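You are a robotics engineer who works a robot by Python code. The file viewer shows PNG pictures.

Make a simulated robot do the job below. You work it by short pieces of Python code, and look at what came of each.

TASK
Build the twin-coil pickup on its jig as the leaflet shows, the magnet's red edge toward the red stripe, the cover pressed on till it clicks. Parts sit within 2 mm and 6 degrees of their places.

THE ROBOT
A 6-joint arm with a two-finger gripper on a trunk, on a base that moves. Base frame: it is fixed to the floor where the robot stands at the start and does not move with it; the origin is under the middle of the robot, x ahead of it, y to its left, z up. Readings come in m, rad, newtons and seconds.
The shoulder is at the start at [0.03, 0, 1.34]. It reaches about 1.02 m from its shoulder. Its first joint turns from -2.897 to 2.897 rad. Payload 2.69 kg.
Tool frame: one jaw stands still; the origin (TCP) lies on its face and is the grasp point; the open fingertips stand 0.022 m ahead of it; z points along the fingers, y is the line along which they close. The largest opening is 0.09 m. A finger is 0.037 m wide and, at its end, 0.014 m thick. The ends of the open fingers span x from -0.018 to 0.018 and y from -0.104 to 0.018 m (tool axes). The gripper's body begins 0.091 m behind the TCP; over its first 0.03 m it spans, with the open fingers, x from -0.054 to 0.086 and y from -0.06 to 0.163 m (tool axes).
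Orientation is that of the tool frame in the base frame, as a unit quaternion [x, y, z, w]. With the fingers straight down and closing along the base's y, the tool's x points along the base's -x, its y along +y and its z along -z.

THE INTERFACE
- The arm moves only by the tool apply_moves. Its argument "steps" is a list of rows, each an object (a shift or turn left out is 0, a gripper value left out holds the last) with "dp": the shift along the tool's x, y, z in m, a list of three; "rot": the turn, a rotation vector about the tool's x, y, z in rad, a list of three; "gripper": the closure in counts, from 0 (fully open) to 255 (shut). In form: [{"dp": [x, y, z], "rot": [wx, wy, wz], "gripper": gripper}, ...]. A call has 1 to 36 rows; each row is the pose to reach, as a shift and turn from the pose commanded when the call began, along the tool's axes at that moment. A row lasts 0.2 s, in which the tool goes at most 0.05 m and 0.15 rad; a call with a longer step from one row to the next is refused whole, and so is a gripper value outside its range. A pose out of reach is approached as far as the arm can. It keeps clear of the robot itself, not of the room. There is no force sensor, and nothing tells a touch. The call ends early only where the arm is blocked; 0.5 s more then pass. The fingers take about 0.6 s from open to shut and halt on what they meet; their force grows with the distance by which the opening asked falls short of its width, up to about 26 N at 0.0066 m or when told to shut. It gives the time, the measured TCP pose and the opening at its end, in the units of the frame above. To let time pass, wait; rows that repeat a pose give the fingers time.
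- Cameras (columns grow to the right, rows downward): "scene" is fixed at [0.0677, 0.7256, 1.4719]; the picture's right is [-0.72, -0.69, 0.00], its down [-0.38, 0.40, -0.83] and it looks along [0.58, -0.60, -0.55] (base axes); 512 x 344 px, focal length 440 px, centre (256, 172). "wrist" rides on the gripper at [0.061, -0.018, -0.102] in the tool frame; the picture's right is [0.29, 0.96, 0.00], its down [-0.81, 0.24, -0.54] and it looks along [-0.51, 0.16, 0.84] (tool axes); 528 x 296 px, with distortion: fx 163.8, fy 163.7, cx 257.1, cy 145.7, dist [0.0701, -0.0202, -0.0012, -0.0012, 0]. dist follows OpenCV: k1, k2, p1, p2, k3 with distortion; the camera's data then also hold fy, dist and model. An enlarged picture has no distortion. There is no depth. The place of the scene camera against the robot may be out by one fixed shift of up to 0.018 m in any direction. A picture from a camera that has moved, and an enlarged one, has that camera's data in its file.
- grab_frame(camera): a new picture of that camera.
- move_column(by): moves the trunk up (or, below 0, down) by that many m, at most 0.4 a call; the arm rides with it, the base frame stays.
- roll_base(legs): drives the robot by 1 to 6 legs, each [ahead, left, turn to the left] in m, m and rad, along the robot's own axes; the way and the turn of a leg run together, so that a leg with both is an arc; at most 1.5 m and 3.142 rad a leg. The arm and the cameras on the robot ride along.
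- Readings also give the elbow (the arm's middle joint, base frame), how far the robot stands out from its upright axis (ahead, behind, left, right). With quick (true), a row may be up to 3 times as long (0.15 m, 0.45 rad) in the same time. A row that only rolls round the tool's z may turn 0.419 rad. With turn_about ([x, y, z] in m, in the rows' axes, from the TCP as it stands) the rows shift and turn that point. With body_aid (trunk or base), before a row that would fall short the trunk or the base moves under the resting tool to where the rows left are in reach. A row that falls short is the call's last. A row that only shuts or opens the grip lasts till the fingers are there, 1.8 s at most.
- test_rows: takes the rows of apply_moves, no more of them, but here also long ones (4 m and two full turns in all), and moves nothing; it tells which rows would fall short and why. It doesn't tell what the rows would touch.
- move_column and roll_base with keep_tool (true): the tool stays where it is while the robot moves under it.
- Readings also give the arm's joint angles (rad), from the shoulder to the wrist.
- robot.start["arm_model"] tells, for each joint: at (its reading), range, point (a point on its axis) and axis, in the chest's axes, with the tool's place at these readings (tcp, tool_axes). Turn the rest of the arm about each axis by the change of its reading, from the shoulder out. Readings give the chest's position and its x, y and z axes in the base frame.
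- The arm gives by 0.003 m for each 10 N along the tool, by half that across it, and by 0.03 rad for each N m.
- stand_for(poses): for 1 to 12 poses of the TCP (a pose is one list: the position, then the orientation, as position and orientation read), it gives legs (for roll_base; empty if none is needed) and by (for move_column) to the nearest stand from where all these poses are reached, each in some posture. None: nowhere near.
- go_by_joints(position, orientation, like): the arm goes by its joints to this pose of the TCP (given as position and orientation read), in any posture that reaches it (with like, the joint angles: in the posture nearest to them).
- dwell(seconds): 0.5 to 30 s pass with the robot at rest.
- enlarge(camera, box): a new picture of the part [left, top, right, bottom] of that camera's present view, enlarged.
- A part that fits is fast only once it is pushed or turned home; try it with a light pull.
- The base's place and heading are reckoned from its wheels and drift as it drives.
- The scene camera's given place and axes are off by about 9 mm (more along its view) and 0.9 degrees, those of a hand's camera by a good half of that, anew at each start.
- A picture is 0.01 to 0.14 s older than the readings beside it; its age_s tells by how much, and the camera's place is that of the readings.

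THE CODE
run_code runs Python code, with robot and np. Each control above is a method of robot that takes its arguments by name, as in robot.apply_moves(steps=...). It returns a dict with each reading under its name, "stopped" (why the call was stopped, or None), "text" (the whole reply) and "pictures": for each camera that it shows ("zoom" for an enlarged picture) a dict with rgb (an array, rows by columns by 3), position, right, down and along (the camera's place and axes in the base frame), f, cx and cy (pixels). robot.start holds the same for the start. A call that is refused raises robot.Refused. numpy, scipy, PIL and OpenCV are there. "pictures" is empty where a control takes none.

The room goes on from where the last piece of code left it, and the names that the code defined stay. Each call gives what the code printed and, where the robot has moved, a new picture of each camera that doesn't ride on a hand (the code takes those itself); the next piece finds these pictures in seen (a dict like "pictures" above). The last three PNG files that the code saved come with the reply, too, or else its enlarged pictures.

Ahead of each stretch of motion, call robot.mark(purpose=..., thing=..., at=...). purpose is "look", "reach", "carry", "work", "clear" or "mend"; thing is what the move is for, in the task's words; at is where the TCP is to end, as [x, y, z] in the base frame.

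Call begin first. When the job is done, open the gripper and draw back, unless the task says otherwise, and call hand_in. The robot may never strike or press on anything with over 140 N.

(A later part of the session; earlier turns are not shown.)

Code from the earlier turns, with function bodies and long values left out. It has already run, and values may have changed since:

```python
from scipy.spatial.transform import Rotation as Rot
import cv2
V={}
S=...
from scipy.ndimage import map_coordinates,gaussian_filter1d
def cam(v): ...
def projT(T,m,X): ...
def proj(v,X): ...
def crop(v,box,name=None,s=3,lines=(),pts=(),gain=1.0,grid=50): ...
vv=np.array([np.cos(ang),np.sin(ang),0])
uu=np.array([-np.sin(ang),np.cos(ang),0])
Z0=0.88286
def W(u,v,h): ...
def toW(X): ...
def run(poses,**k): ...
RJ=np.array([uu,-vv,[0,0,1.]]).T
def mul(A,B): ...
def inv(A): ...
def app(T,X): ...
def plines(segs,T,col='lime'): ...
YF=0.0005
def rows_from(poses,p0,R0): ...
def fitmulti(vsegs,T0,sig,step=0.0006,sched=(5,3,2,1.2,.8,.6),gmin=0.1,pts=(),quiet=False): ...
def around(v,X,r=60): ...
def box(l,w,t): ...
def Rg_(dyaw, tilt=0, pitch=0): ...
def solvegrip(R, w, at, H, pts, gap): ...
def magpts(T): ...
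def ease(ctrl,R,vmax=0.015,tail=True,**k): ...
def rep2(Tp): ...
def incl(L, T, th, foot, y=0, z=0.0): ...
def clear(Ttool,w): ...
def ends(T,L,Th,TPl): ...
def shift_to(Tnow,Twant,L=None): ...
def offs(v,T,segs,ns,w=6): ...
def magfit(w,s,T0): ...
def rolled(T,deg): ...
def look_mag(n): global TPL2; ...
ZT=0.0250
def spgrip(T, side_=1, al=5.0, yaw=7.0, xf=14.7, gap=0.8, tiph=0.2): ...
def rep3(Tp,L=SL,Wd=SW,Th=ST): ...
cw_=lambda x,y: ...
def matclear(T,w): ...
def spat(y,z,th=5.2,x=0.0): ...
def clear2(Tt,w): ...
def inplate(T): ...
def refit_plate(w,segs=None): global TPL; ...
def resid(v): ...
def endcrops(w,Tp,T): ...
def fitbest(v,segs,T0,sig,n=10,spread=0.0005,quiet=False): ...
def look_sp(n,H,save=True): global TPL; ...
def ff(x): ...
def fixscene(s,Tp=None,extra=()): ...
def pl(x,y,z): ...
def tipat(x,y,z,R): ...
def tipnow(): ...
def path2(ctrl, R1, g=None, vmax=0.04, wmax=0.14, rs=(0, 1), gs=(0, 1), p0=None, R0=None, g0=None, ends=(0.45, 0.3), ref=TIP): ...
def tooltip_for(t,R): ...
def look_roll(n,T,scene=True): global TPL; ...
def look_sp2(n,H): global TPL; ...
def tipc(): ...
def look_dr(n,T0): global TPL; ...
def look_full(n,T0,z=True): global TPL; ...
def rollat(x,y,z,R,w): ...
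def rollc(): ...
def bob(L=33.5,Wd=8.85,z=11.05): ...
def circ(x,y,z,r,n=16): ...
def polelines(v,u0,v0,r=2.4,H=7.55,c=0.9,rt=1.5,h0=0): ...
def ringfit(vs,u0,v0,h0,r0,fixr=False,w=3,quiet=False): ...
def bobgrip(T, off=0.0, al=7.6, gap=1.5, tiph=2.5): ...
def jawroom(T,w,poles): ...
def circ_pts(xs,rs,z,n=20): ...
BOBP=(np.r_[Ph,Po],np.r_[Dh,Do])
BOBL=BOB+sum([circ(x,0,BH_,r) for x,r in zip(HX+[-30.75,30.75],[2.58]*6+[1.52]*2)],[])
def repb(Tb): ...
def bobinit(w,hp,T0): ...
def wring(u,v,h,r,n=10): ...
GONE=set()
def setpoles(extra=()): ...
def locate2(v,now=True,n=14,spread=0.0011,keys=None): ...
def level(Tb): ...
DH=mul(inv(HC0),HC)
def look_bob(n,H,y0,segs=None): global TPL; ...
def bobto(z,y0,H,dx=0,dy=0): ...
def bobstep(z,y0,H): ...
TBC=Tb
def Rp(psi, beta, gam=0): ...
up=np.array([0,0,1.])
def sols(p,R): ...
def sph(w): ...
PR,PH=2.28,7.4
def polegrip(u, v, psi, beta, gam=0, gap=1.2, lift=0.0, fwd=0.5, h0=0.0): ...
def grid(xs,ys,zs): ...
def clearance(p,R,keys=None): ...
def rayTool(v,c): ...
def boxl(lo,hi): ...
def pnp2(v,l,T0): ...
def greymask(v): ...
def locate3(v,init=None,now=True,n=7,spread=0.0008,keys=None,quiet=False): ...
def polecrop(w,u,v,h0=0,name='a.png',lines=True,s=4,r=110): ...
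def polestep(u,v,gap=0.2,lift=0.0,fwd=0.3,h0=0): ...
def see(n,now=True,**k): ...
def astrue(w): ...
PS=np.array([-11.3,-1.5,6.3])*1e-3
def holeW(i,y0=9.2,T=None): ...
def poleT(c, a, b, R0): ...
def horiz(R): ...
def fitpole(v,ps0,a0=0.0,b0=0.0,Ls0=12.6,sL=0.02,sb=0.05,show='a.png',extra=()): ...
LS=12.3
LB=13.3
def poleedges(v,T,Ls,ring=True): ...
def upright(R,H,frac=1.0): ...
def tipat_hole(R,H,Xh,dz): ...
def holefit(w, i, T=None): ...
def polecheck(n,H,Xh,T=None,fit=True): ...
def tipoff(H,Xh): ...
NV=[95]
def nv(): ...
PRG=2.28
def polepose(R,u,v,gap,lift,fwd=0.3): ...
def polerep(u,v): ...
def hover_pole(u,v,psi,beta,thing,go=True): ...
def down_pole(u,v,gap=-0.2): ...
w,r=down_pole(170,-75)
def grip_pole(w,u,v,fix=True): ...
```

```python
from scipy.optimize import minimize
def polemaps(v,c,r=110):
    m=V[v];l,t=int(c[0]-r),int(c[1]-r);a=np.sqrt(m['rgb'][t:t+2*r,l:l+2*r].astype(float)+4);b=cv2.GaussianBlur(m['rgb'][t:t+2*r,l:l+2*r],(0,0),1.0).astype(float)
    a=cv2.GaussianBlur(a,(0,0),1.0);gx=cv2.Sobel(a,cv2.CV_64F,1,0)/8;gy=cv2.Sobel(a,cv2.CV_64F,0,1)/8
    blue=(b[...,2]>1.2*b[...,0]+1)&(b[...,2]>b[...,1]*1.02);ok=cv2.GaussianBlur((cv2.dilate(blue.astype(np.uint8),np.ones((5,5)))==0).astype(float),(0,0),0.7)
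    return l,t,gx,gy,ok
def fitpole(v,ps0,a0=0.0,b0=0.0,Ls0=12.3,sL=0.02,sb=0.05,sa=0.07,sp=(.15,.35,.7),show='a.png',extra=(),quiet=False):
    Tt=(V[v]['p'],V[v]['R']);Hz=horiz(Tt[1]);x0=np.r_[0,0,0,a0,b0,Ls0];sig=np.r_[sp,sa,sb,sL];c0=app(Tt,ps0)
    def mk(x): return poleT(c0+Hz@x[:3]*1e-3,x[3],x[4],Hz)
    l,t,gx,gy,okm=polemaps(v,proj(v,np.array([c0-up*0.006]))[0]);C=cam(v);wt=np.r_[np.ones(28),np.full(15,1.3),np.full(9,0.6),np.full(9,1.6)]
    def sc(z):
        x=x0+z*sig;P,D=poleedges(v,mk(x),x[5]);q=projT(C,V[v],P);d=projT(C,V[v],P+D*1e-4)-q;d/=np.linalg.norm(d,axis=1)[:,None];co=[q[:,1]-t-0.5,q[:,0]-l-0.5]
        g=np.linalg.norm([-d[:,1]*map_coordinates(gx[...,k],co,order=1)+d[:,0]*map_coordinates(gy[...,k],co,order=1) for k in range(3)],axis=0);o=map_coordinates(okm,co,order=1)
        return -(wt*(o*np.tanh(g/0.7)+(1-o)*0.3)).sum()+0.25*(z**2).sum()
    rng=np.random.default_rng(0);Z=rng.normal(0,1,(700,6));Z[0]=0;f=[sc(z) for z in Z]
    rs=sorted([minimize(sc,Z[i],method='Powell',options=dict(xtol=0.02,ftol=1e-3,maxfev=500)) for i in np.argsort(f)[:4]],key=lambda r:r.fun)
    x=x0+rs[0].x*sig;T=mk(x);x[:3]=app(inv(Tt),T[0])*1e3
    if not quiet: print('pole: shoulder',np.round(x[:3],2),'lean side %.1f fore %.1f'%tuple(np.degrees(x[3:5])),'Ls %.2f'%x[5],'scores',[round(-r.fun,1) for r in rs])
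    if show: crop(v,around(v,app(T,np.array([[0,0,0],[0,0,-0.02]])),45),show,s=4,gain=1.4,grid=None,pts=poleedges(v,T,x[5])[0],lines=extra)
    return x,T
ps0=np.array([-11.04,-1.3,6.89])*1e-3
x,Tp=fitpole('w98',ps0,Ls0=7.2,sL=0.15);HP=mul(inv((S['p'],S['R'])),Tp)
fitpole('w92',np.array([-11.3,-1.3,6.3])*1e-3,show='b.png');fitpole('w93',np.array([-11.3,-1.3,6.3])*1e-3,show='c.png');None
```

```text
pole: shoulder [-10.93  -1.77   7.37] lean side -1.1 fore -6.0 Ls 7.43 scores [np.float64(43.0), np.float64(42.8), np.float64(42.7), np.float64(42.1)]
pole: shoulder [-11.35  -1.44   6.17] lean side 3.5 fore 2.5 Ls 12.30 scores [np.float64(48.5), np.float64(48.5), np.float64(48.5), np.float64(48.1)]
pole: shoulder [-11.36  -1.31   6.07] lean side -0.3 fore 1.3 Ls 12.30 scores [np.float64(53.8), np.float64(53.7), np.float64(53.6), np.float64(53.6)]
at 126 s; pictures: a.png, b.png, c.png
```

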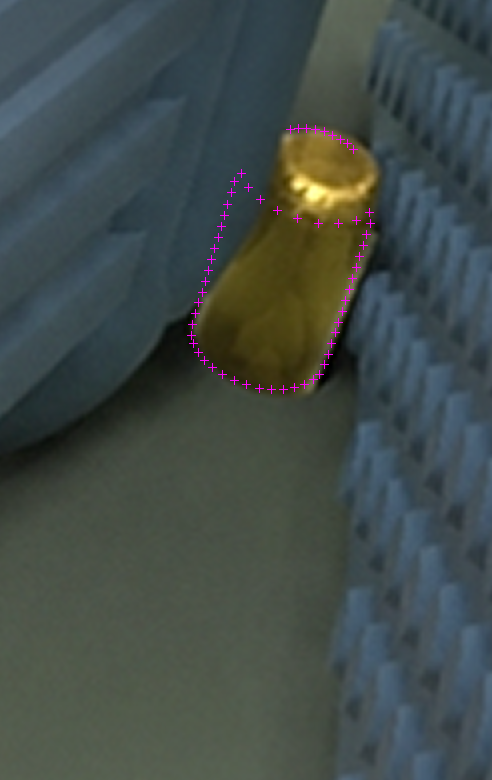

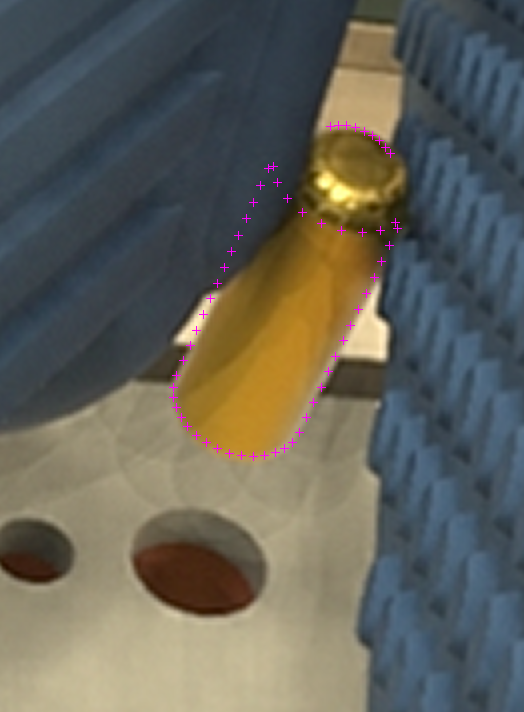

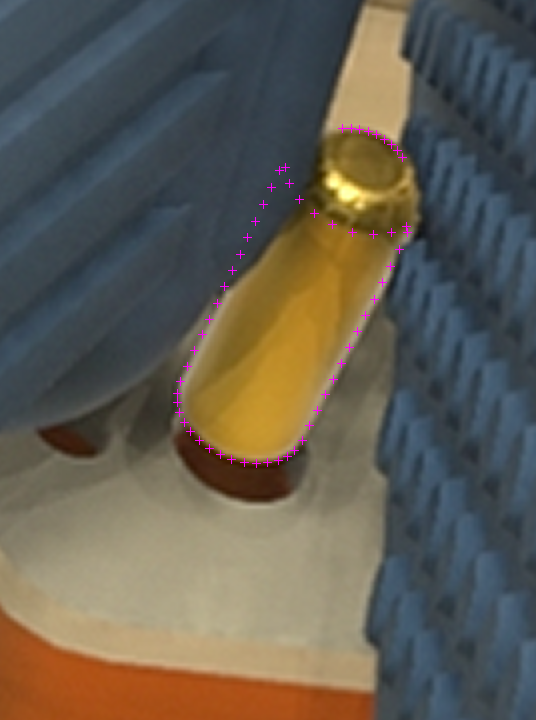

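```python
SPP=(.15,.1,.6)
ps0[1]=-0.0012;x,Tp=fitpole('w98',ps0,Ls0=7.2,sL=0.15,sp=SPP,show='b.png');HP=mul(inv((S['p'],S['R'])),Tp)
def bobrefit(w,T,others=()):
    # the seated bobbin from what shows of it between the jaws
    P,D=BOBP;Tb=mul(T,inv(DH));q=proj(w,app(Tb,P));k=np.ones(len(P),bool)
    for Tp in others:
        a,b=proj(w,app(Tp,np.array([[0,0,0],[0,0,-0.0125]])));t=np.clip((q-a)@(b-a)/((b-a)@(b-a)),0,1);k&=np.linalg.norm(q-a-t[:,None]*(b-a),axis=1)>22
    Tn=fitmulti([(w,(P[k],D[k]))],Tb,[.0005,.0005,.00001,.00001,.00001,.003],sched=(3,2,1.2,.8,.6),quiet=True);print('bobbin moved',np.round(toW(Tn[0])-toW(Tb[0]),2));return mul(Tn,DH)
def carry_pole(H,i,T,psi,thing,uv,beta=None,dz=3.5):
    Xh=holeW(i,T=T);R0=S['R'];dpsi=psi-np.degrees(np.arctan2(R0[:,2]@uu,R0[:,2]@vv))
    R1=upright(Rot.from_rotvec(np.cross(vv,uu)*np.radians(dpsi)).as_matrix()@R0,H,0.85);ph=tipat_hole(R1,H,Xh,dz);sg=np.sign(uv[0])
    pA=S['p']+up*0.009
    ps=[(pA,R0,None)]+path2([pA+R0@PS-R1@PS+up*0.055,ph+up*0.028+sg*0.025*uu,ph],R1,vmax=0.03,ends=(0.4,0.17),ref=PS,rs=(0.15,0.85),p0=pA)
    cl=[clearance(p,R) for p,R,g in ps];print('min clearances',{k:min(c[k] for c in cl[2:-1]) for k in cl[0]},'end',cl[-1]);tr=robot.test_rows(steps=rows_from(ps,S['p'],S['R']))['text'];print(tr);assert 'every row' in tr
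    robot.mark(purpose='carry',thing=thing,at=[float(x) for x in tipat_hole(R1,H,Xh,-3.5)])
    run(ps);GONE.add(tuple(map(float,uv)));setpoles(POLX)
    return over_hole(H,i,T)
POLX=[]
def over_hole(H,i,T):
    w=see(nv(),quiet=True);Tt=(S['p'],S['R']);Hz=horiz(S['R']);rv=Hz.T@Rot.from_matrix(mul(Tt,H)[1]@RJ.T).as_rotvec()
    ps0=H[0].copy();ps0[1]=-0.0012
    x,Tp=fitpole(w,ps0,a0=rv[2],b0=rv[1],Ls0=LS,sp=(.15,.1,.4),sa=0.05,show=None);T=bobrefit(w,T,[Tp]);Xh=holeW(i,T=T)
    print('tip - hole',np.round(toW(app(Tp,[0,0,-LB*1e-3]))-toW(Xh),2),'lean',np.round(np.degrees(np.array([uu,vv])@Tp[1][:,2]),1),'w',S['w'])
    crop(w,around(w,np.array([Tp[0],Xh]),80),'a.png',s=4,gain=1.3,grid=None,pts=poleedges(w,Tp,LS)[0][::2],lines=plines(BOBL,mul(T,inv(DH))))
    return mul(inv(Tt),Tp),T
HP,TBC=carry_pole(HP,4,TBC,-12,'brass pole',(170,-75))
```

```text
pole: shoulder [-10.91  -1.38   7.5 ] lean side 2.8 fore -7.4 Ls 7.45 scores [np.float64(41.2), np.float64(41.2), np.float64(41.0), np.float64(41.0)]
min clearances {'fix': 10, 'mov': 7, 'body': 15, 'white': 55, 'cam': 119, 'wrist': 145} end {'fix': 7, 'mov': 4, 'body': 12, 'white': 52, 'cam': 116, 'wrist': 142}
every row is in reach
t 128.8 rows 10 tip [10.69  4.77 72.41] yaw 274.35 read-aim mm [ 2.7 -0.   2.2] deg [0.06 0.3  0.26] w 0.0044 g 248 stopped None
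w99 tip [11.96  4.3  70.2 ] yaw 274.58 true-aim uvh [ 1.27 -0.47 -2.2 ] deg [0.29 0.08 0.22]
pole: shoulder [-10.98  -1.27   7.43] lean side 0.2 fore 2.2 Ls 12.30 scores [np.float64(46.5), np.float64(46.5), np.float64(46.4), np.float64(46.4)]
bobbin moved [-0.29 -0.08  0.  ]
tip - hole [1.22 0.18 1.31] lean [ 0.3 -2.2] w 0.0044
at 129 s; pictures: scene, b.png, a.png
```

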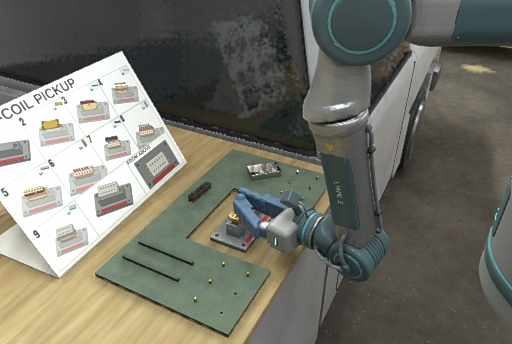

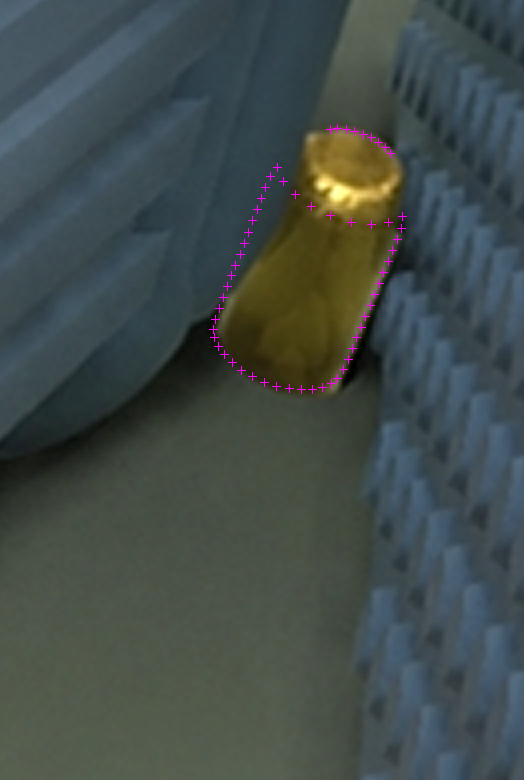

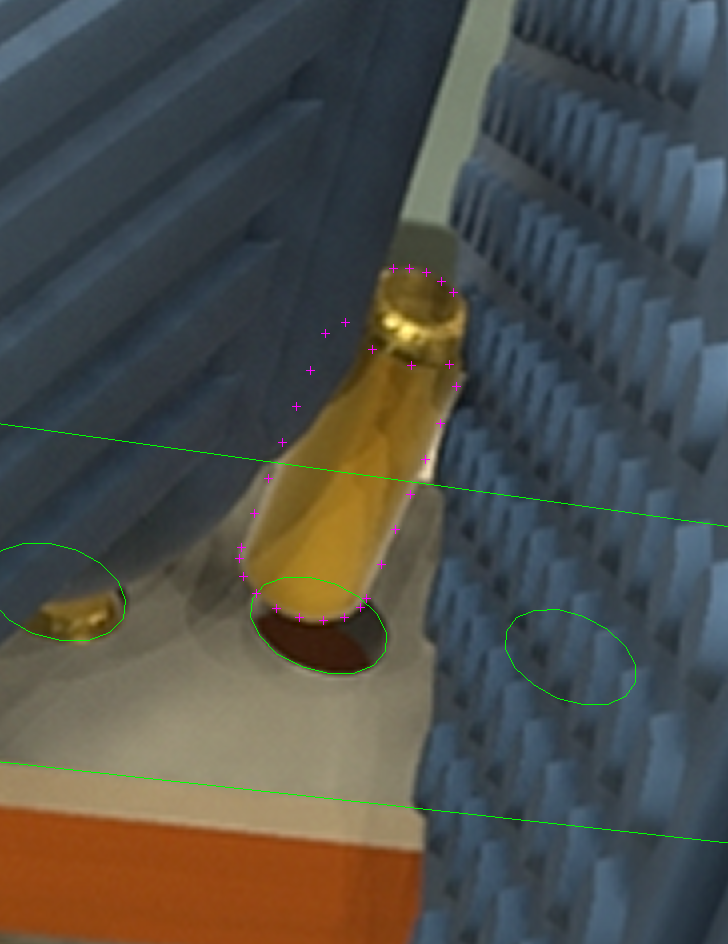

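```python
def jawlow(p,R,w=0.0045): return min(app((p,R),sph(w))[2]-0.0097,app((p,R),[-0.0153,YF,ZT])[2])
def insert_pole(H,i,T,up_=0.7):
    Xh=holeW(i,T=T);R1=upright(S['R'],H,up_);d=tipoff(H,Xh)
    depth=min(4.2,(jawlow(tipat_hole(R1,H,Xh,0),R1,0.01)-Xh[2])*1e3-0.5)
    ps=[(tipat_hole(R1,H,Xh,z),R1,None) for z in([min(d[2],1.6)] if np.hypot(*d[:2])>0.6 or d[2]>3 else [])+[0.0,-depth]]
    run(ps);w=see(nv(),quiet=True,now=False);Tp=mul((V[w]['p'],V[w]['R']),H);d=toW(app(Tp,[0,0,-LB*1e-3]))-toW(Xh);print('depth asked %.1f'%depth,'tip - hole',np.round(d,2),'w',S['w'])
    crop(w,around(w,np.array([Tp[0],Xh]),70),'b.png',s=4,gain=1.3,grid=None,pts=poleedges(w,Tp,LS)[0][::2],lines=plines(BOBL,mul(T,inv(DH))));return w,d
def drop_pole(i,T,thing):
    robot.mark(purpose='clear',thing=thing,at=[float(x) for x in S['p']]);Xh=holeW(i,T=T)
    run([(S['p'],S['R'],228)]);w=see(nv(),quiet=True)
    crop(w,around(w,np.array([Xh+up*0.008,Xh]),70),'c.png',s=4,gain=1.3,grid=None,lines=plines(BOBL,mul(T,inv(DH))));return w
w,d=insert_pole(HP,4,TBC)
```

```text
t 129.5 rows 3 tip [10.67  4.73 64.61] yaw 274.65 read-aim mm [5.6 0.6 8.2] deg [ 0.03 -0.54 -0.06] w 0.0044 g 248 stopped None
w100 tip [10.87  5.68 68.8 ] yaw 274.57 true-aim uvh [0.19 0.95 4.19] deg [-0.32 -0.24 -0.06]
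depth asked 3.9 tip - hole [0.11 1.08 0.21] w 0.0044
at 130 s; pictures: scene, b.png
```

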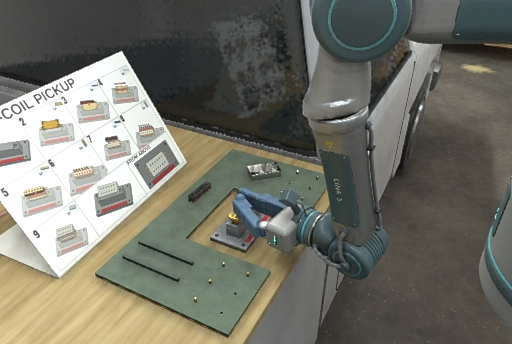

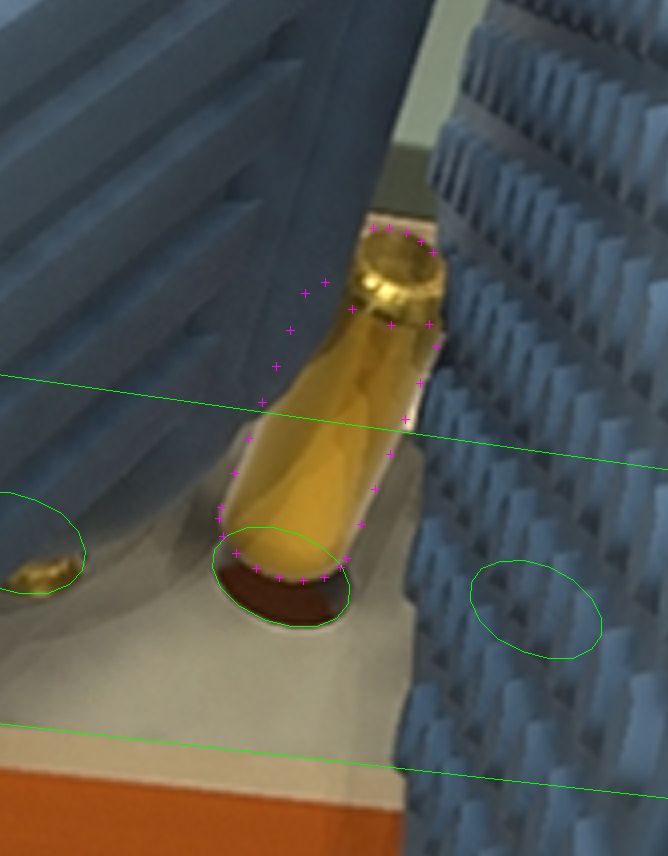

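```python
robot.mark(purpose='mend',thing='brass pole',at=[float(x) for x in S['p']])
run([(S['p']+up*0.0049-0.0004*vv,S['R'],None)])
HP,TBC=over_hole(HP,4,TBC)
```

```text
t 130.2 rows 1 tip [10.67  4.33 69.51] yaw 274.65 read-aim mm [ 4.9 -0.6  7.5] deg [-0.06 -0.22  0.02] w 0.0044 g 248 stopped None
w101 tip [10.67  5.54 70.55] yaw 274.59 true-aim uvh [-0.    1.21  1.04] deg [-0.27 -0.21 -0.05]
pole: shoulder [-11.02  -1.28   7.52] lean side 0.6 fore 1.5 Ls 12.30 scores [np.float64(45.2), np.float64(45.1), np.float64(45.0), np.float64(45.0)]
bobbin moved [-0.01  0.07 -0.  ]
tip - hole [0.06 1.1  1.92] lean [-0.3 -1.6] w 0.0044
at 130 s; pictures: scene, a.png
```

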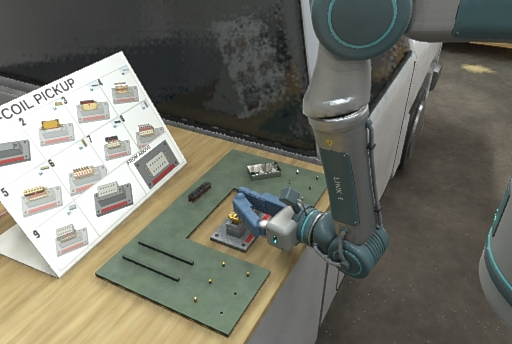

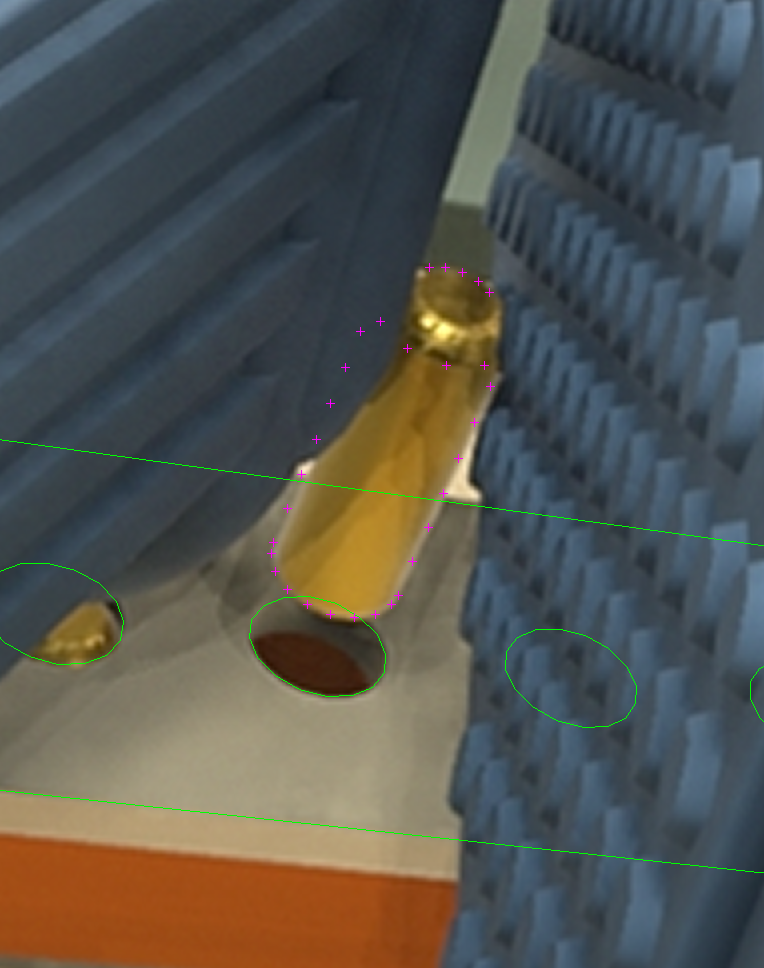

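```python
LB=13.4;LS=12.4
def centre_pole(H,i,T,z=0.7):
    run([(tipat_hole(S['R'],H,holeW(i,T=T),z),S['R'],None)]);return over_hole(H,i,T)
robot.mark(purpose='carry',thing='brass pole',at=[float(x) for x in tipat_hole(S['R'],HP,holeW(4),-3.5)])
HP,TBC=centre_pole(HP,4,TBC)
```

```text
t 130.9 rows 1 tip [10.61  4.44 69.42] yaw 274.59 read-aim mm [ 3.9 -1.3  4.2] deg [-0.02  0.1  -0.01] w 0.0044 g 248 stopped None
w102 tip [10.34  4.5  69.92] yaw 274.58 true-aim uvh [-0.27  0.07  0.49] deg [-0.01 -0.   -0.01]
pole: shoulder [-11.07  -1.26   7.51] lean side 0.5 fore 2.2 Ls 12.40 scores [np.float64(51.1), np.float64(51.1), np.float64(51.0), np.float64(50.9)]
bobbin moved [ 0.12 -0.   -0.  ]
tip - hole [-0.47  0.22  1.15] lean [-0.  -2.3] w 0.0044
at 131 s; pictures: scene, a.png
```

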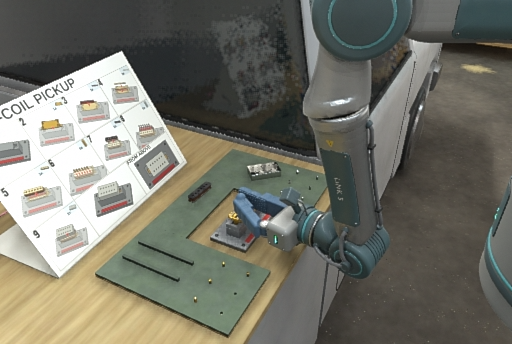

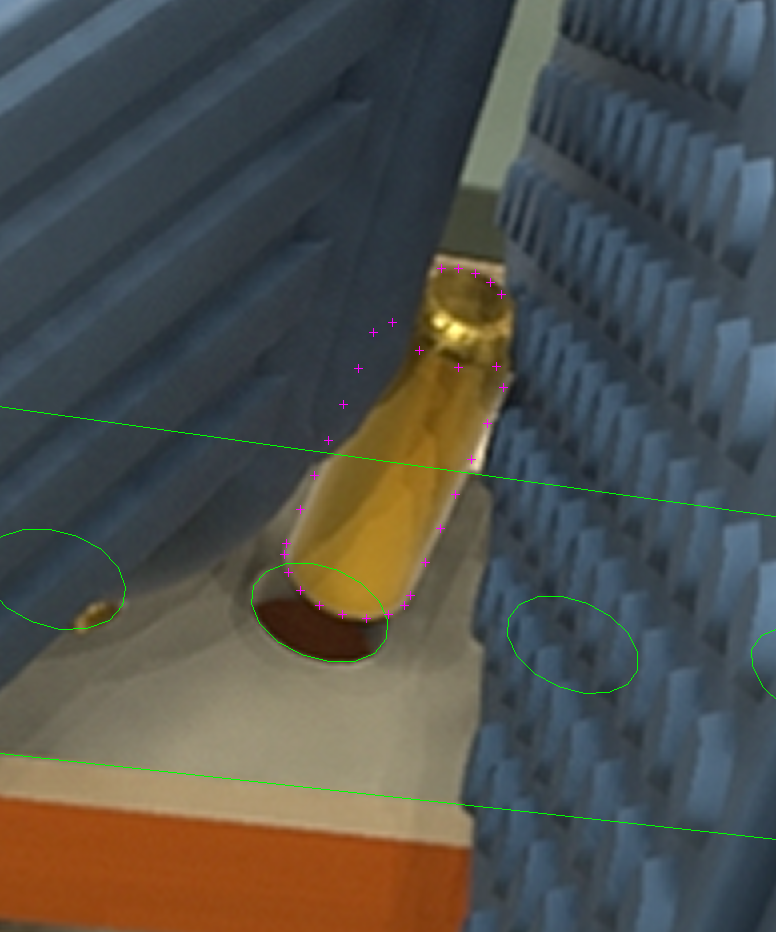

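```python
def insert_pole(H,i,T):
    Xh=holeW(i,T=T);R1=S['R']
    depth=min(3.8,(jawlow(tipat_hole(R1,H,Xh,0),R1,0.01)-Xh[2])*1e3-0.3)
    run([(tipat_hole(R1,H,Xh,-depth),R1,None)]);w=see(nv(),quiet=True,now=False);Tp=mul((V[w]['p'],V[w]['R']),H);d=toW(app(Tp,[0,0,-LB*1e-3]))-toW(Xh);print('depth asked %.1f'%depth,'tip - hole',np.round(d,2),'w',S['w'])
    crop(w,around(w,np.array([Tp[0],Xh]),70),'b.png',s=4,gain=1.3,grid=None,pts=poleedges(w,Tp,LS)[0][::2],lines=plines(BOBL,mul(T,inv(DH))));return w,d
w,d=insert_pole(HP,4,TBC)
```

```text
t 131.3 rows 1 tip [10.82  4.29 64.96] yaw 274.58 read-aim mm [ 2.9 -0.8  4. ] deg [-0.01 -0.05  0.17] w 0.0044 g 248 stopped None
w103 tip [11.09  4.31 64.49] yaw 274.57 true-aim uvh [ 0.27  0.02 -0.47] deg [-0.02 -0.02 -0.01]
depth asked 3.8 tip - hole [ 0.26  0.03 -4.28] w 0.0044
at 132 s; pictures: scene, b.png
```

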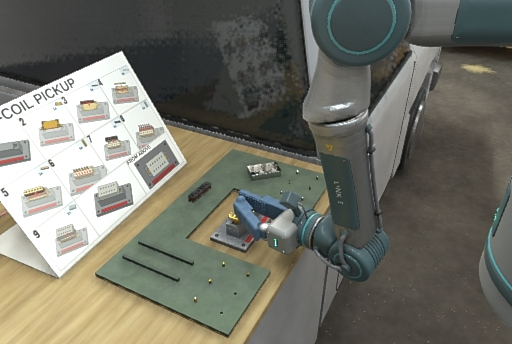

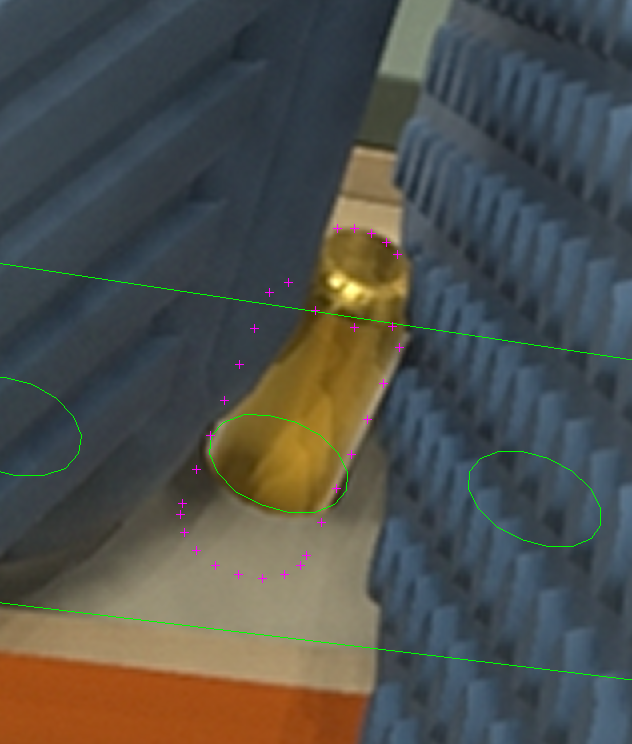

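```python
w=drop_pole(4,TBC,'brass pole')
```

```text
t 132.1 rows 1 tip [10.82  4.29 64.96] yaw 274.58 read-aim mm [ 2.8 -0.3  4.1] deg [-0.01  0.12  0.33] w 0.0099 g 228 stopped None
w104 tip [10.75  3.57 64.16] yaw 274.58 true-aim uvh [-0.07 -0.71 -0.8 ] deg [ 0.07 -0.04  0.01]
at 132 s; pictures: scene, c.png
```

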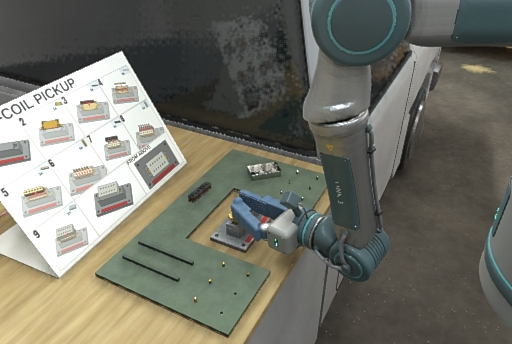

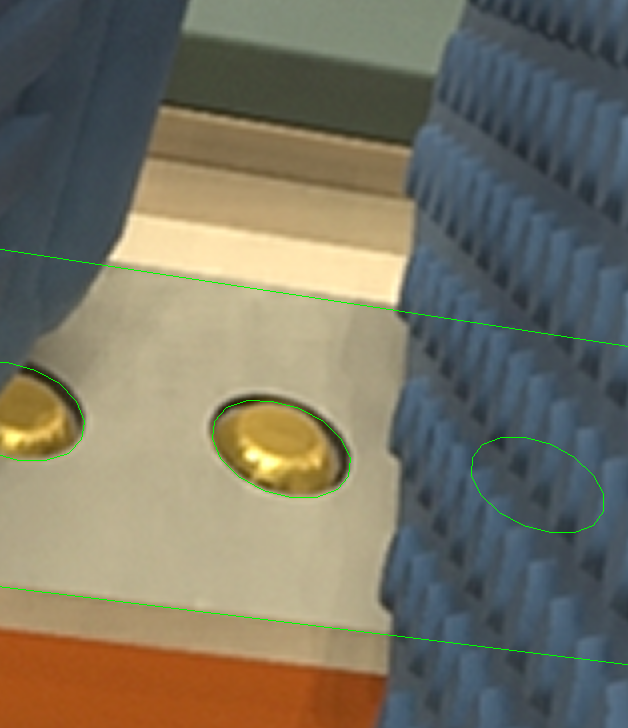

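```python
def grip_pole(w,u,v,r):
    aim=S['p'].copy();fix=abs(r['gap']+0.2)>0.45 or abs(r['fwd']-0.3)>0.8 or r['lift']>1.1
    if fix:
        S['p'],S['R']=V[w]['p'].copy(),V[w]['R'].copy();R=S['R'];p=polepose(R,u,v,-0.2,0.5,0.3);run([(p,R,None),(p,R,248)])
    else: run([(S['p'],S['R'],248)])
    w=see(nv(),quiet=True);r=polerep(u,v);ps0=r['X']*1e-3;ps0[1]=-0.0012
    x,Tp=fitpole(w,ps0,a0=(r['gap']+0.55)/10.5,Ls0=7.3,sL=0.1,sp=SPP,show='b.png')
    # the short stub overstates the fore-aft lean
    Tp=poleT(Tp[0],x[3],x[4]*0.7,horiz(S['R']));return mul(inv((S['p'],S['R'])),Tp)
def fetch(u,v,psi,beta,thing):
    w=hover_pole(u,v,psi,beta,thing);r=polerep(u,v)
    assert abs(r['gap']-2.4)<3 and abs(r['fwd'])<3 and r['lift']>7
    w,r=down_pole(u,v);assert abs(r['gap'])<1.8 and abs(r['fwd'])<2.2 and r['lift']<2.2
    return grip_pole(w,u,v,r)
HP=fetch(125,-75,-10,80,'brass pole')
```

```text
min clearances {'fix': 2, 'mov': 2, 'body': 43, 'white': 142, 'cam': 127, 'wrist': 904} end {'fix': -3, 'mov': -3, 'body': 891, 'white': 905, 'cam': 994, 'wrist': 898}
every row is in reach
t 133.9 rows 7 tip [117.98 -59.27  26.09] yaw 276.47 read-aim mm [ 4.6 -0.3  4. ] deg [ 0.24 -0.16 -0.14] w 0.0099 g 228 stopped None
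   {'n': 1627, 'inl': 1520, 'med': 0.14, 'sd': array([0.04, 0.02, 0.02, 0.09, 0.11, 0.06])} vs reading [ 0.3 -5.8 -2.4  2.7 -2.  -1.2]
w105 tip [118.96 -59.1   26.78] yaw 276.27 true-aim uvh [0.98 0.17 0.69] deg [-0.34  0.15 -0.21]
pole: {'gap': 1.27, 'fwd': 0.25, 'lift': 11.19, 'roll': 20.29, 'X': [-21.93, -3.05, 8.78]}
pole: {'gap': 1.27, 'fwd': 0.25, 'lift': 11.19, 'roll': 20.29, 'X': [-21.93, -3.05, 8.78]}
t 134.8 rows 3 tip [120.46 -58.88  16.09] yaw 276.27 read-aim mm [ 4.9 -1.2  4.4] deg [-0.06  0.21  0.31] w 0.0099 g 228 stopped None
w106 tip [119.43 -58.71  16.36] yaw 276.37 true-aim uvh [-1.03  0.17  0.27] deg [ 0.16 -0.05  0.11]
pole: {'gap': 0.82, 'fwd': -0.03, 'lift': 0.77, 'roll': 9.9, 'X': [-11.74, -2.6, 6.77]}
t 135.7 rows 2 tip [120.5  -58.85  16.09] yaw 276.37 read-aim mm [ 3.5 -0.4  3.4] deg [0.02 0.07 0.21] w 0.0048 g 248 stopped None
w107 tip [120.56 -58.5   15.78] yaw 276.37 true-aim uvh [ 0.06  0.35 -0.31] deg [ 0.06 -0.05  0.  ]
pole: {'gap': -0.31, 'fwd': -0.03, 'lift': 0.19, 'roll': 9.32, 'X': [-11.18, -1.47, 6.67]}
pole: shoulder [-11.3   -1.41   6.7 ] lean side 2.4 fore -2.0 Ls 7.33 scores [np.float64(45.6), np.float64(45.6), np.float64(45.5), np.float64(45.5)]
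at 136 s; pictures: scene, a.png, b.png
```

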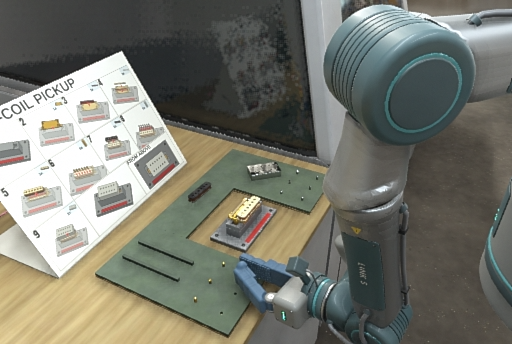

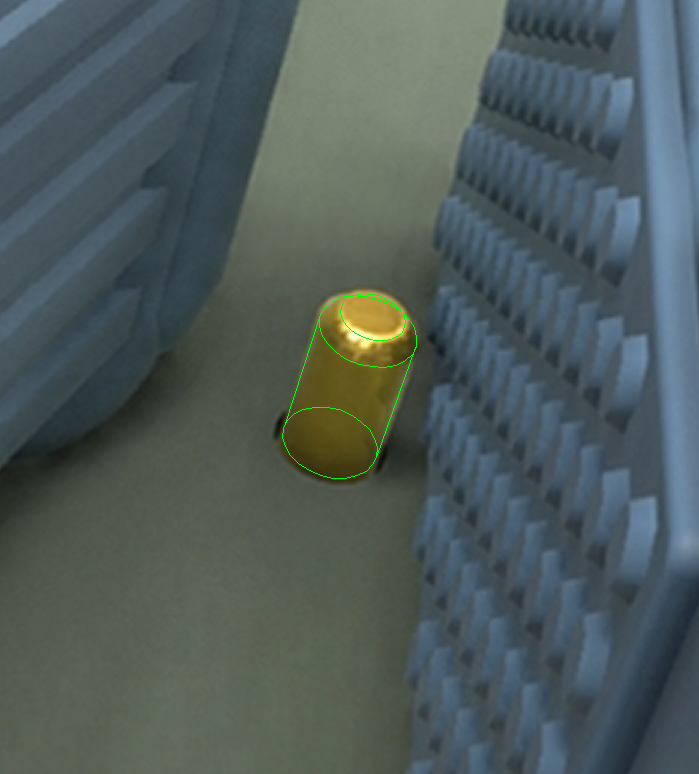

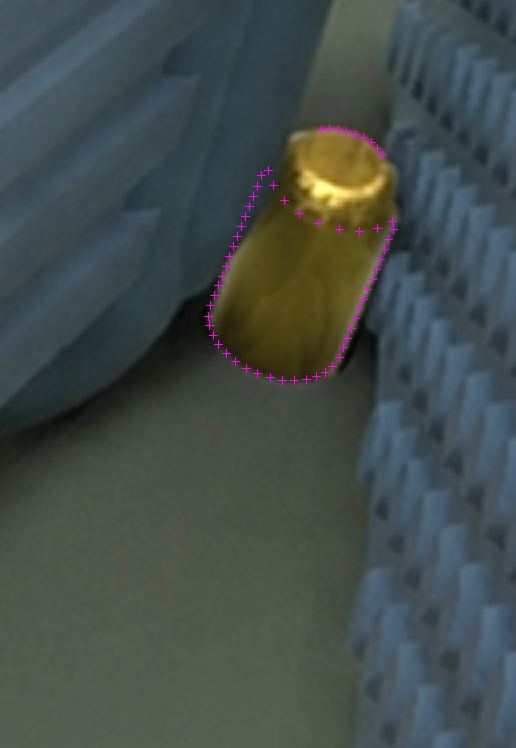

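```python
def bring(H,i,T,psi,thing,uv):
    H,T=carry_pole(H,i,T,psi,thing,uv,dz=4.2);assert S['w']>0.003
    d=tipoff(H,holeW(i,T=T));assert np.hypot(*d[:2])<4
    H,T=centre_pole(H,i,T,z=0.8);return H,T
HP,TBC=bring(HP,3,TBC,-12,'brass pole',(125,-75))
```

```text
min clearances {'fix': 9, 'mov': 8, 'body': 26, 'white': 64, 'cam': 128, 'wrist': 159} end {'fix': 6, 'mov': 5, 'body': 23, 'white': 61, 'cam': 125, 'wrist': 156}
every row is in reach
t 137.8 rows 9 tip [ 0.27  6.21 72.05] yaw 274.44 read-aim mm [ 4.7 -0.2  2.7] deg [-0.16  0.31  0.52] w 0.0045 g 248 stopped None
w108 tip [ 0.42  5.93 72.02] yaw 274.71 true-aim uvh [ 0.15 -0.27 -0.04] deg [ 0.3  -0.11  0.26]
pole: shoulder [-11.35  -1.35   6.7 ] lean side 1.0 fore 1.6 Ls 12.40 scores [np.float64(49.0), np.float64(49.0), np.float64(48.9), np.float64(48.9)]
bobbin moved [ 0.09  0.08 -0.  ]
tip - hole [-0.04 -0.    4.2 ] lean [-0.6 -1.8] w 0.0045
t 138.5 rows 1 tip [ 0.46  5.93 68.62] yaw 274.71 read-aim mm [ 3.7 -1.7  4.8] deg [0.09 0.05 0.  ] w 0.0045 g 248 stopped None
w109 tip [ 0.37  6.36 68.14] yaw 274.66 true-aim uvh [-0.09  0.43 -0.48] deg [-0.07  0.03 -0.05]
pole: shoulder [-11.4   -1.29   6.71] lean side 1.3 fore 2.1 Ls 12.40 scores [np.float64(53.3), np.float64(53.3), np.float64(53.3), np.float64(53.2)]
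bobbin moved [ 0.11 -0.17  0.  ]
tip - hole [-0.21  0.72  0.26] lean [-0.8 -2.3] w 0.0045
at 138 s; pictures: scene, a.png
```

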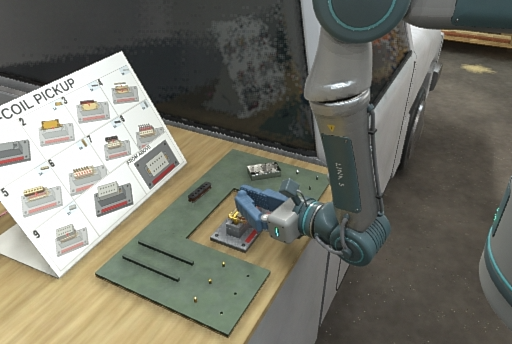

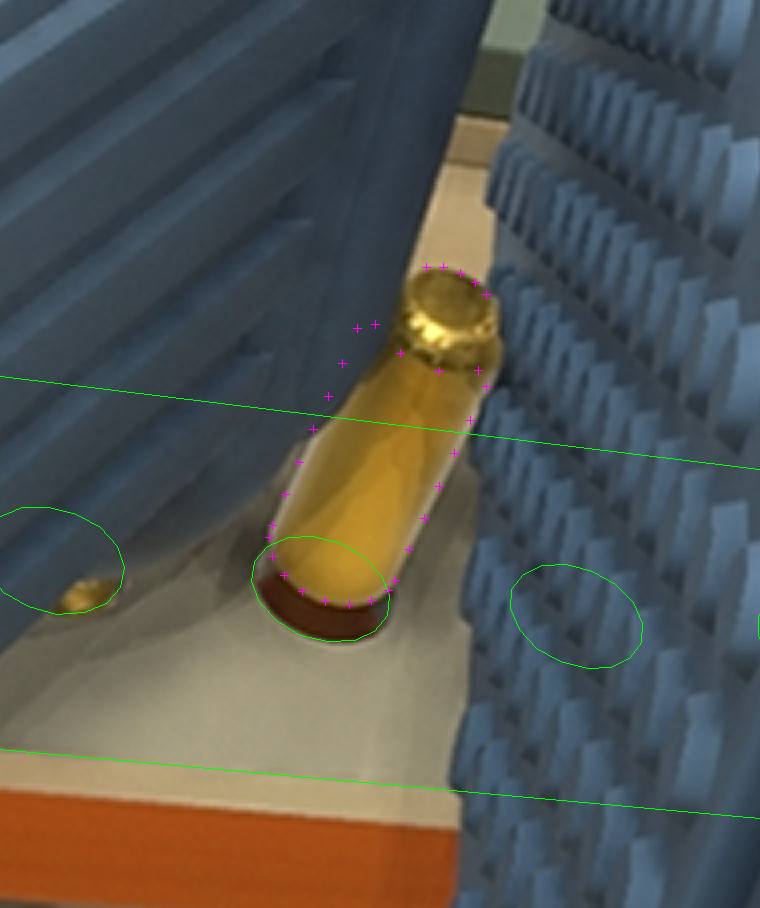

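```python
def insert_pole(H,i,T):
    Xh=holeW(i,T=T);R1=S['R'];d=tipoff(H,Xh)
    depth=min(3.8,(jawlow(tipat_hole(R1,H,Xh,0),R1,0.01)-Xh[2])*1e3-0.3)
    pre=[(tipat_hole(R1,H,Xh,max(d[2]-0.3,0.2))-0.15e-3*(d[0]*uu+d[1]*vv),R1,None)] if np.hypot(*d[:2])>0.45 else []
    run(pre+[(tipat_hole(R1,H,Xh,-depth),R1,None)]);w=see(nv(),quiet=True,now=False);Tp=mul((V[w]['p'],V[w]['R']),H);d=toW(app(Tp,[0,0,-LB*1e-3]))-toW(Xh);print('depth asked %.1f'%depth,'tip - hole',np.round(d,2),'w',S['w'])
    crop(w,around(w,np.array([Tp[0],Xh]),70),'b.png',s=4,gain=1.3,grid=None,pts=poleedges(w,Tp,LS)[0][::2],lines=plines(BOBL,mul(T,inv(DH))))
    # did the pole keep its place in the jaws?
    x,Tq=fitpole(w,np.r_[H[0][0],-0.0012,H[0][2]],Ls0=LB+d[2],sL=0.3,sp=(.5,.15,.3),sb=0.03,show=None);slip=x[0]-H[0][0]*1e3;print('slip %.2f'%slip)
    return w,d,slip
def put(H,i,T,thing):
    w,d,slip=insert_pole(H,i,T)
    if d[2]<-2.2 and np.hypot(*d[:2])<1.0 and slip<0.9: drop_pole(i,T,thing);return True
    print('NOT RELEASED');return False
put(HP,3,TBC,'brass pole')
```

```text
t 139.3 rows 2 tip [ 0.58  5.64 64.08] yaw 274.66 read-aim mm [ 4.5 -1.3  4.7] deg [0.04 0.11 0.06] w 0.0045 g 248 stopped None
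w110 tip [-0.07  5.53 64.71] yaw 274.67 true-aim uvh [-0.65 -0.11  0.63] deg [ 0.05 -0.    0.01]
depth asked 3.8 tip - hole [-0.65 -0.13 -3.16] w 0.0045
pole: shoulder [-11.5   -1.32   6.77] lean side 1.2 fore 0.5 Ls 10.12 scores [np.float64(51.1), np.float64(51.1), np.float64(51.1), np.float64(50.8)]
slip -0.10
t 140.2 rows 1 tip [ 0.58  5.64 64.08] yaw 274.66 read-aim mm [ 4.3 -1.6  4.7] deg [-0.02  0.11  0.31] w 0.0102 g 228 stopped None
w111 tip [-0.34  5.13 64.25] yaw 274.68 true-aim uvh [-0.91 -0.51  0.17] deg [ 0.11 -0.03  0.02]
at 140 s; pictures: scene, b.png, c.png
```

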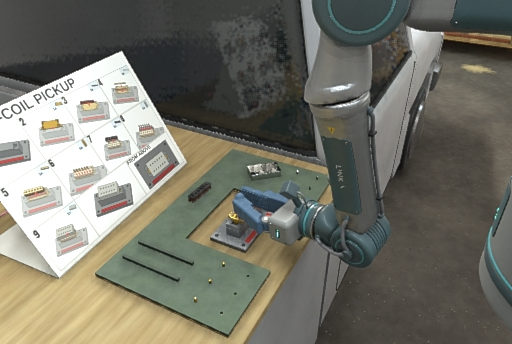

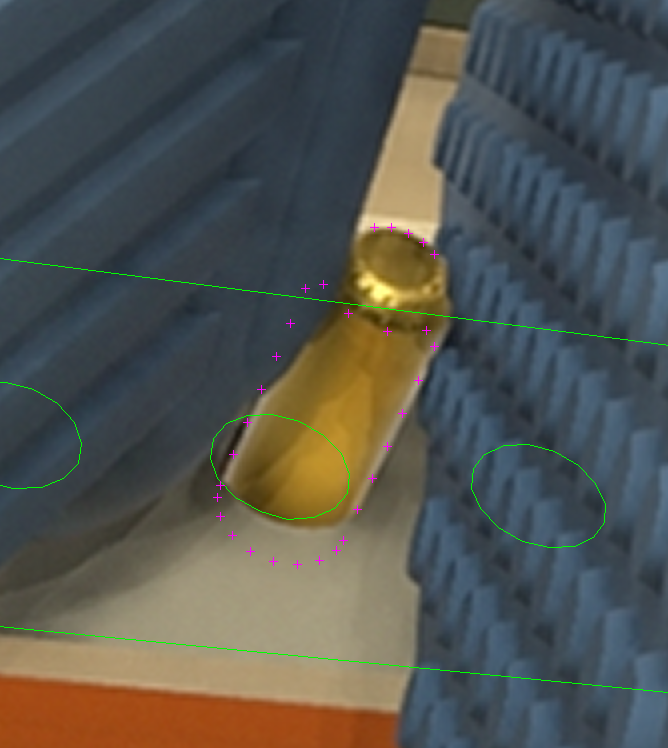

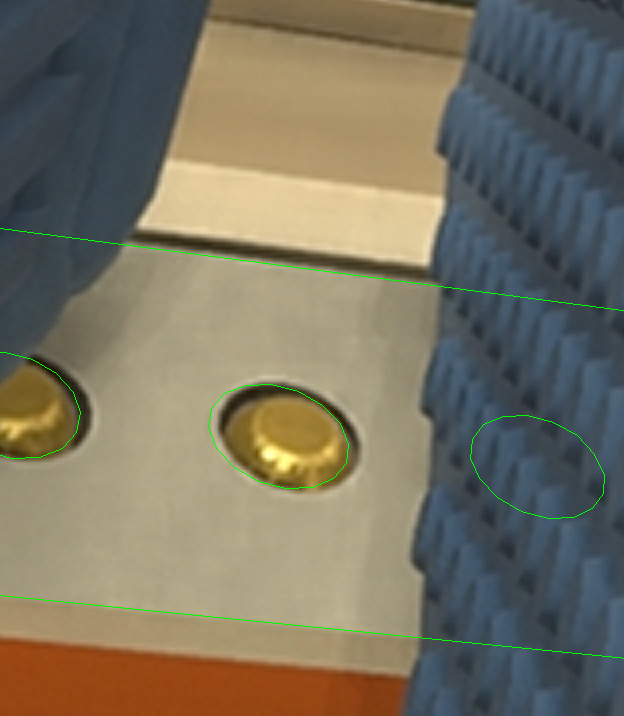

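```python
def under(p,R):
    out={}
    for k,P in dict(boxmax=grid([-53.5],[-20,0,20],[-84,-100,-120]),boxseen=grid([-47],[-12,0,12],[-84,-100]),white=grid([-38,38],[95,163],[-87,-160]),ring=grid([-42],[-30,20],[-105,-130]),mov=grid([-21],[-60,-45],[-20,-50,-85])).items():
        X=toW(app((p,R),P));fl=np.where(X[:,1]<-133,-99,np.where((abs(X[:,0])<247)&(abs(X[:,0])>93)&(X[:,1]>-107),0,-9));i=np.argmin(X[:,2]-fl);out[k]=(round(float(X[i,2]-fl[i]),1),np.round(X[i,:2]).tolist())
    return out
R1=Rp(-10,74,0);print(under(polepose(R1,215,-25,-0.2,0.0),R1));print(under(polepose(R1,125,-25,-0.2,0.0),R1))
def down_pole(u,v,gap=-0.7,lift=0.2):
    R=S['R'];run([(polepose(R,u,v,1.6,5.5),R,None),(polepose(R,u,v,-0.1,1.8),R,None),(polepose(R,u,v,gap,lift),R,None)])
    w=see(nv(),now=False,quiet=True)
    with astrue(w): r=polerep(u,v)
    polecrop(w,u,v,s=3,r=110);return w,r
w=hover_pole(215,-25,-10,74,'brass pole')
```

```text
{'boxmax': (2.3, [250.0, -120.0]), 'boxseen': (8.6, [242.0, -119.0]), 'white': (91.1, [133.0, -118.0]), 'ring': (109.2, [263.0, -135.0]), 'mov': (15.9, [278.0, -43.0])}
{'boxmax': (2.3, [160.0, -120.0]), 'boxseen': (8.6, [152.0, -119.0]), 'white': (91.1, [43.0, -118.0]), 'ring': (109.2, [173.0, -135.0]), 'mov': (6.9, [188.0, -43.0])}
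min clearances {'fix': 2, 'mov': 3, 'body': 17, 'white': 68, 'cam': 98, 'wrist': 135} end {'fix': -3, 'mov': -2, 'body': 12, 'white': 103, 'cam': 93, 'wrist': 129}
every row is in reach
t 142.6 rows 10 tip [207.88  -8.7   26.03] yaw 276.47 read-aim mm [6.2 0.3 3.5] deg [ 0.21  0.13 -0.28] w 0.0102 g 228 stopped None
   {'n': 1385, 'inl': 1322, 'med': 0.13, 'sd': array([0.03, 0.04, 0.03, 0.12, 0.13, 0.1 ])} vs reading [ 0.8 -6.2  0.1  2.3 -1.9  0.8]
w112 tip [207.96  -6.8   26.75] yaw 276.00 true-aim uvh [0.08 1.9  0.71] deg [ 0.06  0.2  -0.47]
pole: {'gap': 1.77, 'fwd': -1.58, 'lift': 11.21, 'roll': 22.18, 'X': [-23.91, -3.55, 8.95]}
at 143 s; pictures: scene, a.png
```

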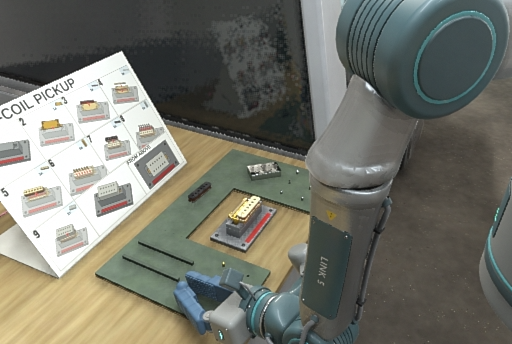

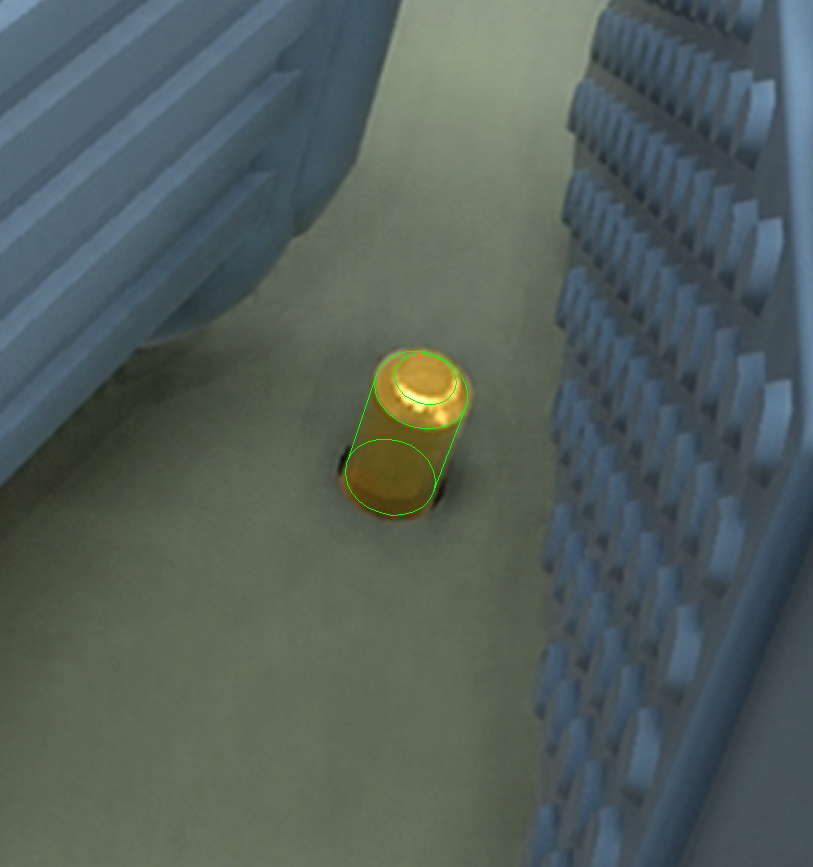

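```python
w,r=down_pole(215,-25,gap=-0.6,lift=-0.1)
```

```text
t 143.4 rows 3 tip [210.67  -8.21  15.43] yaw 276.00 read-aim mm [ 3.1 -1.   3.5] deg [0.01 0.18 0.03] w 0.0102 g 228 stopped None
w113 tip [210.94  -9.1   15.67] yaw 276.07 true-aim uvh [ 0.27 -0.89  0.23] deg [ 0.14 -0.03  0.07]
pole: {'gap': -0.68, 'fwd': 1.23, 'lift': 0.14, 'roll': 11.13, 'X': [-12.52, -1.1, 8.59]}
at 144 s; pictures: scene, a.png
```

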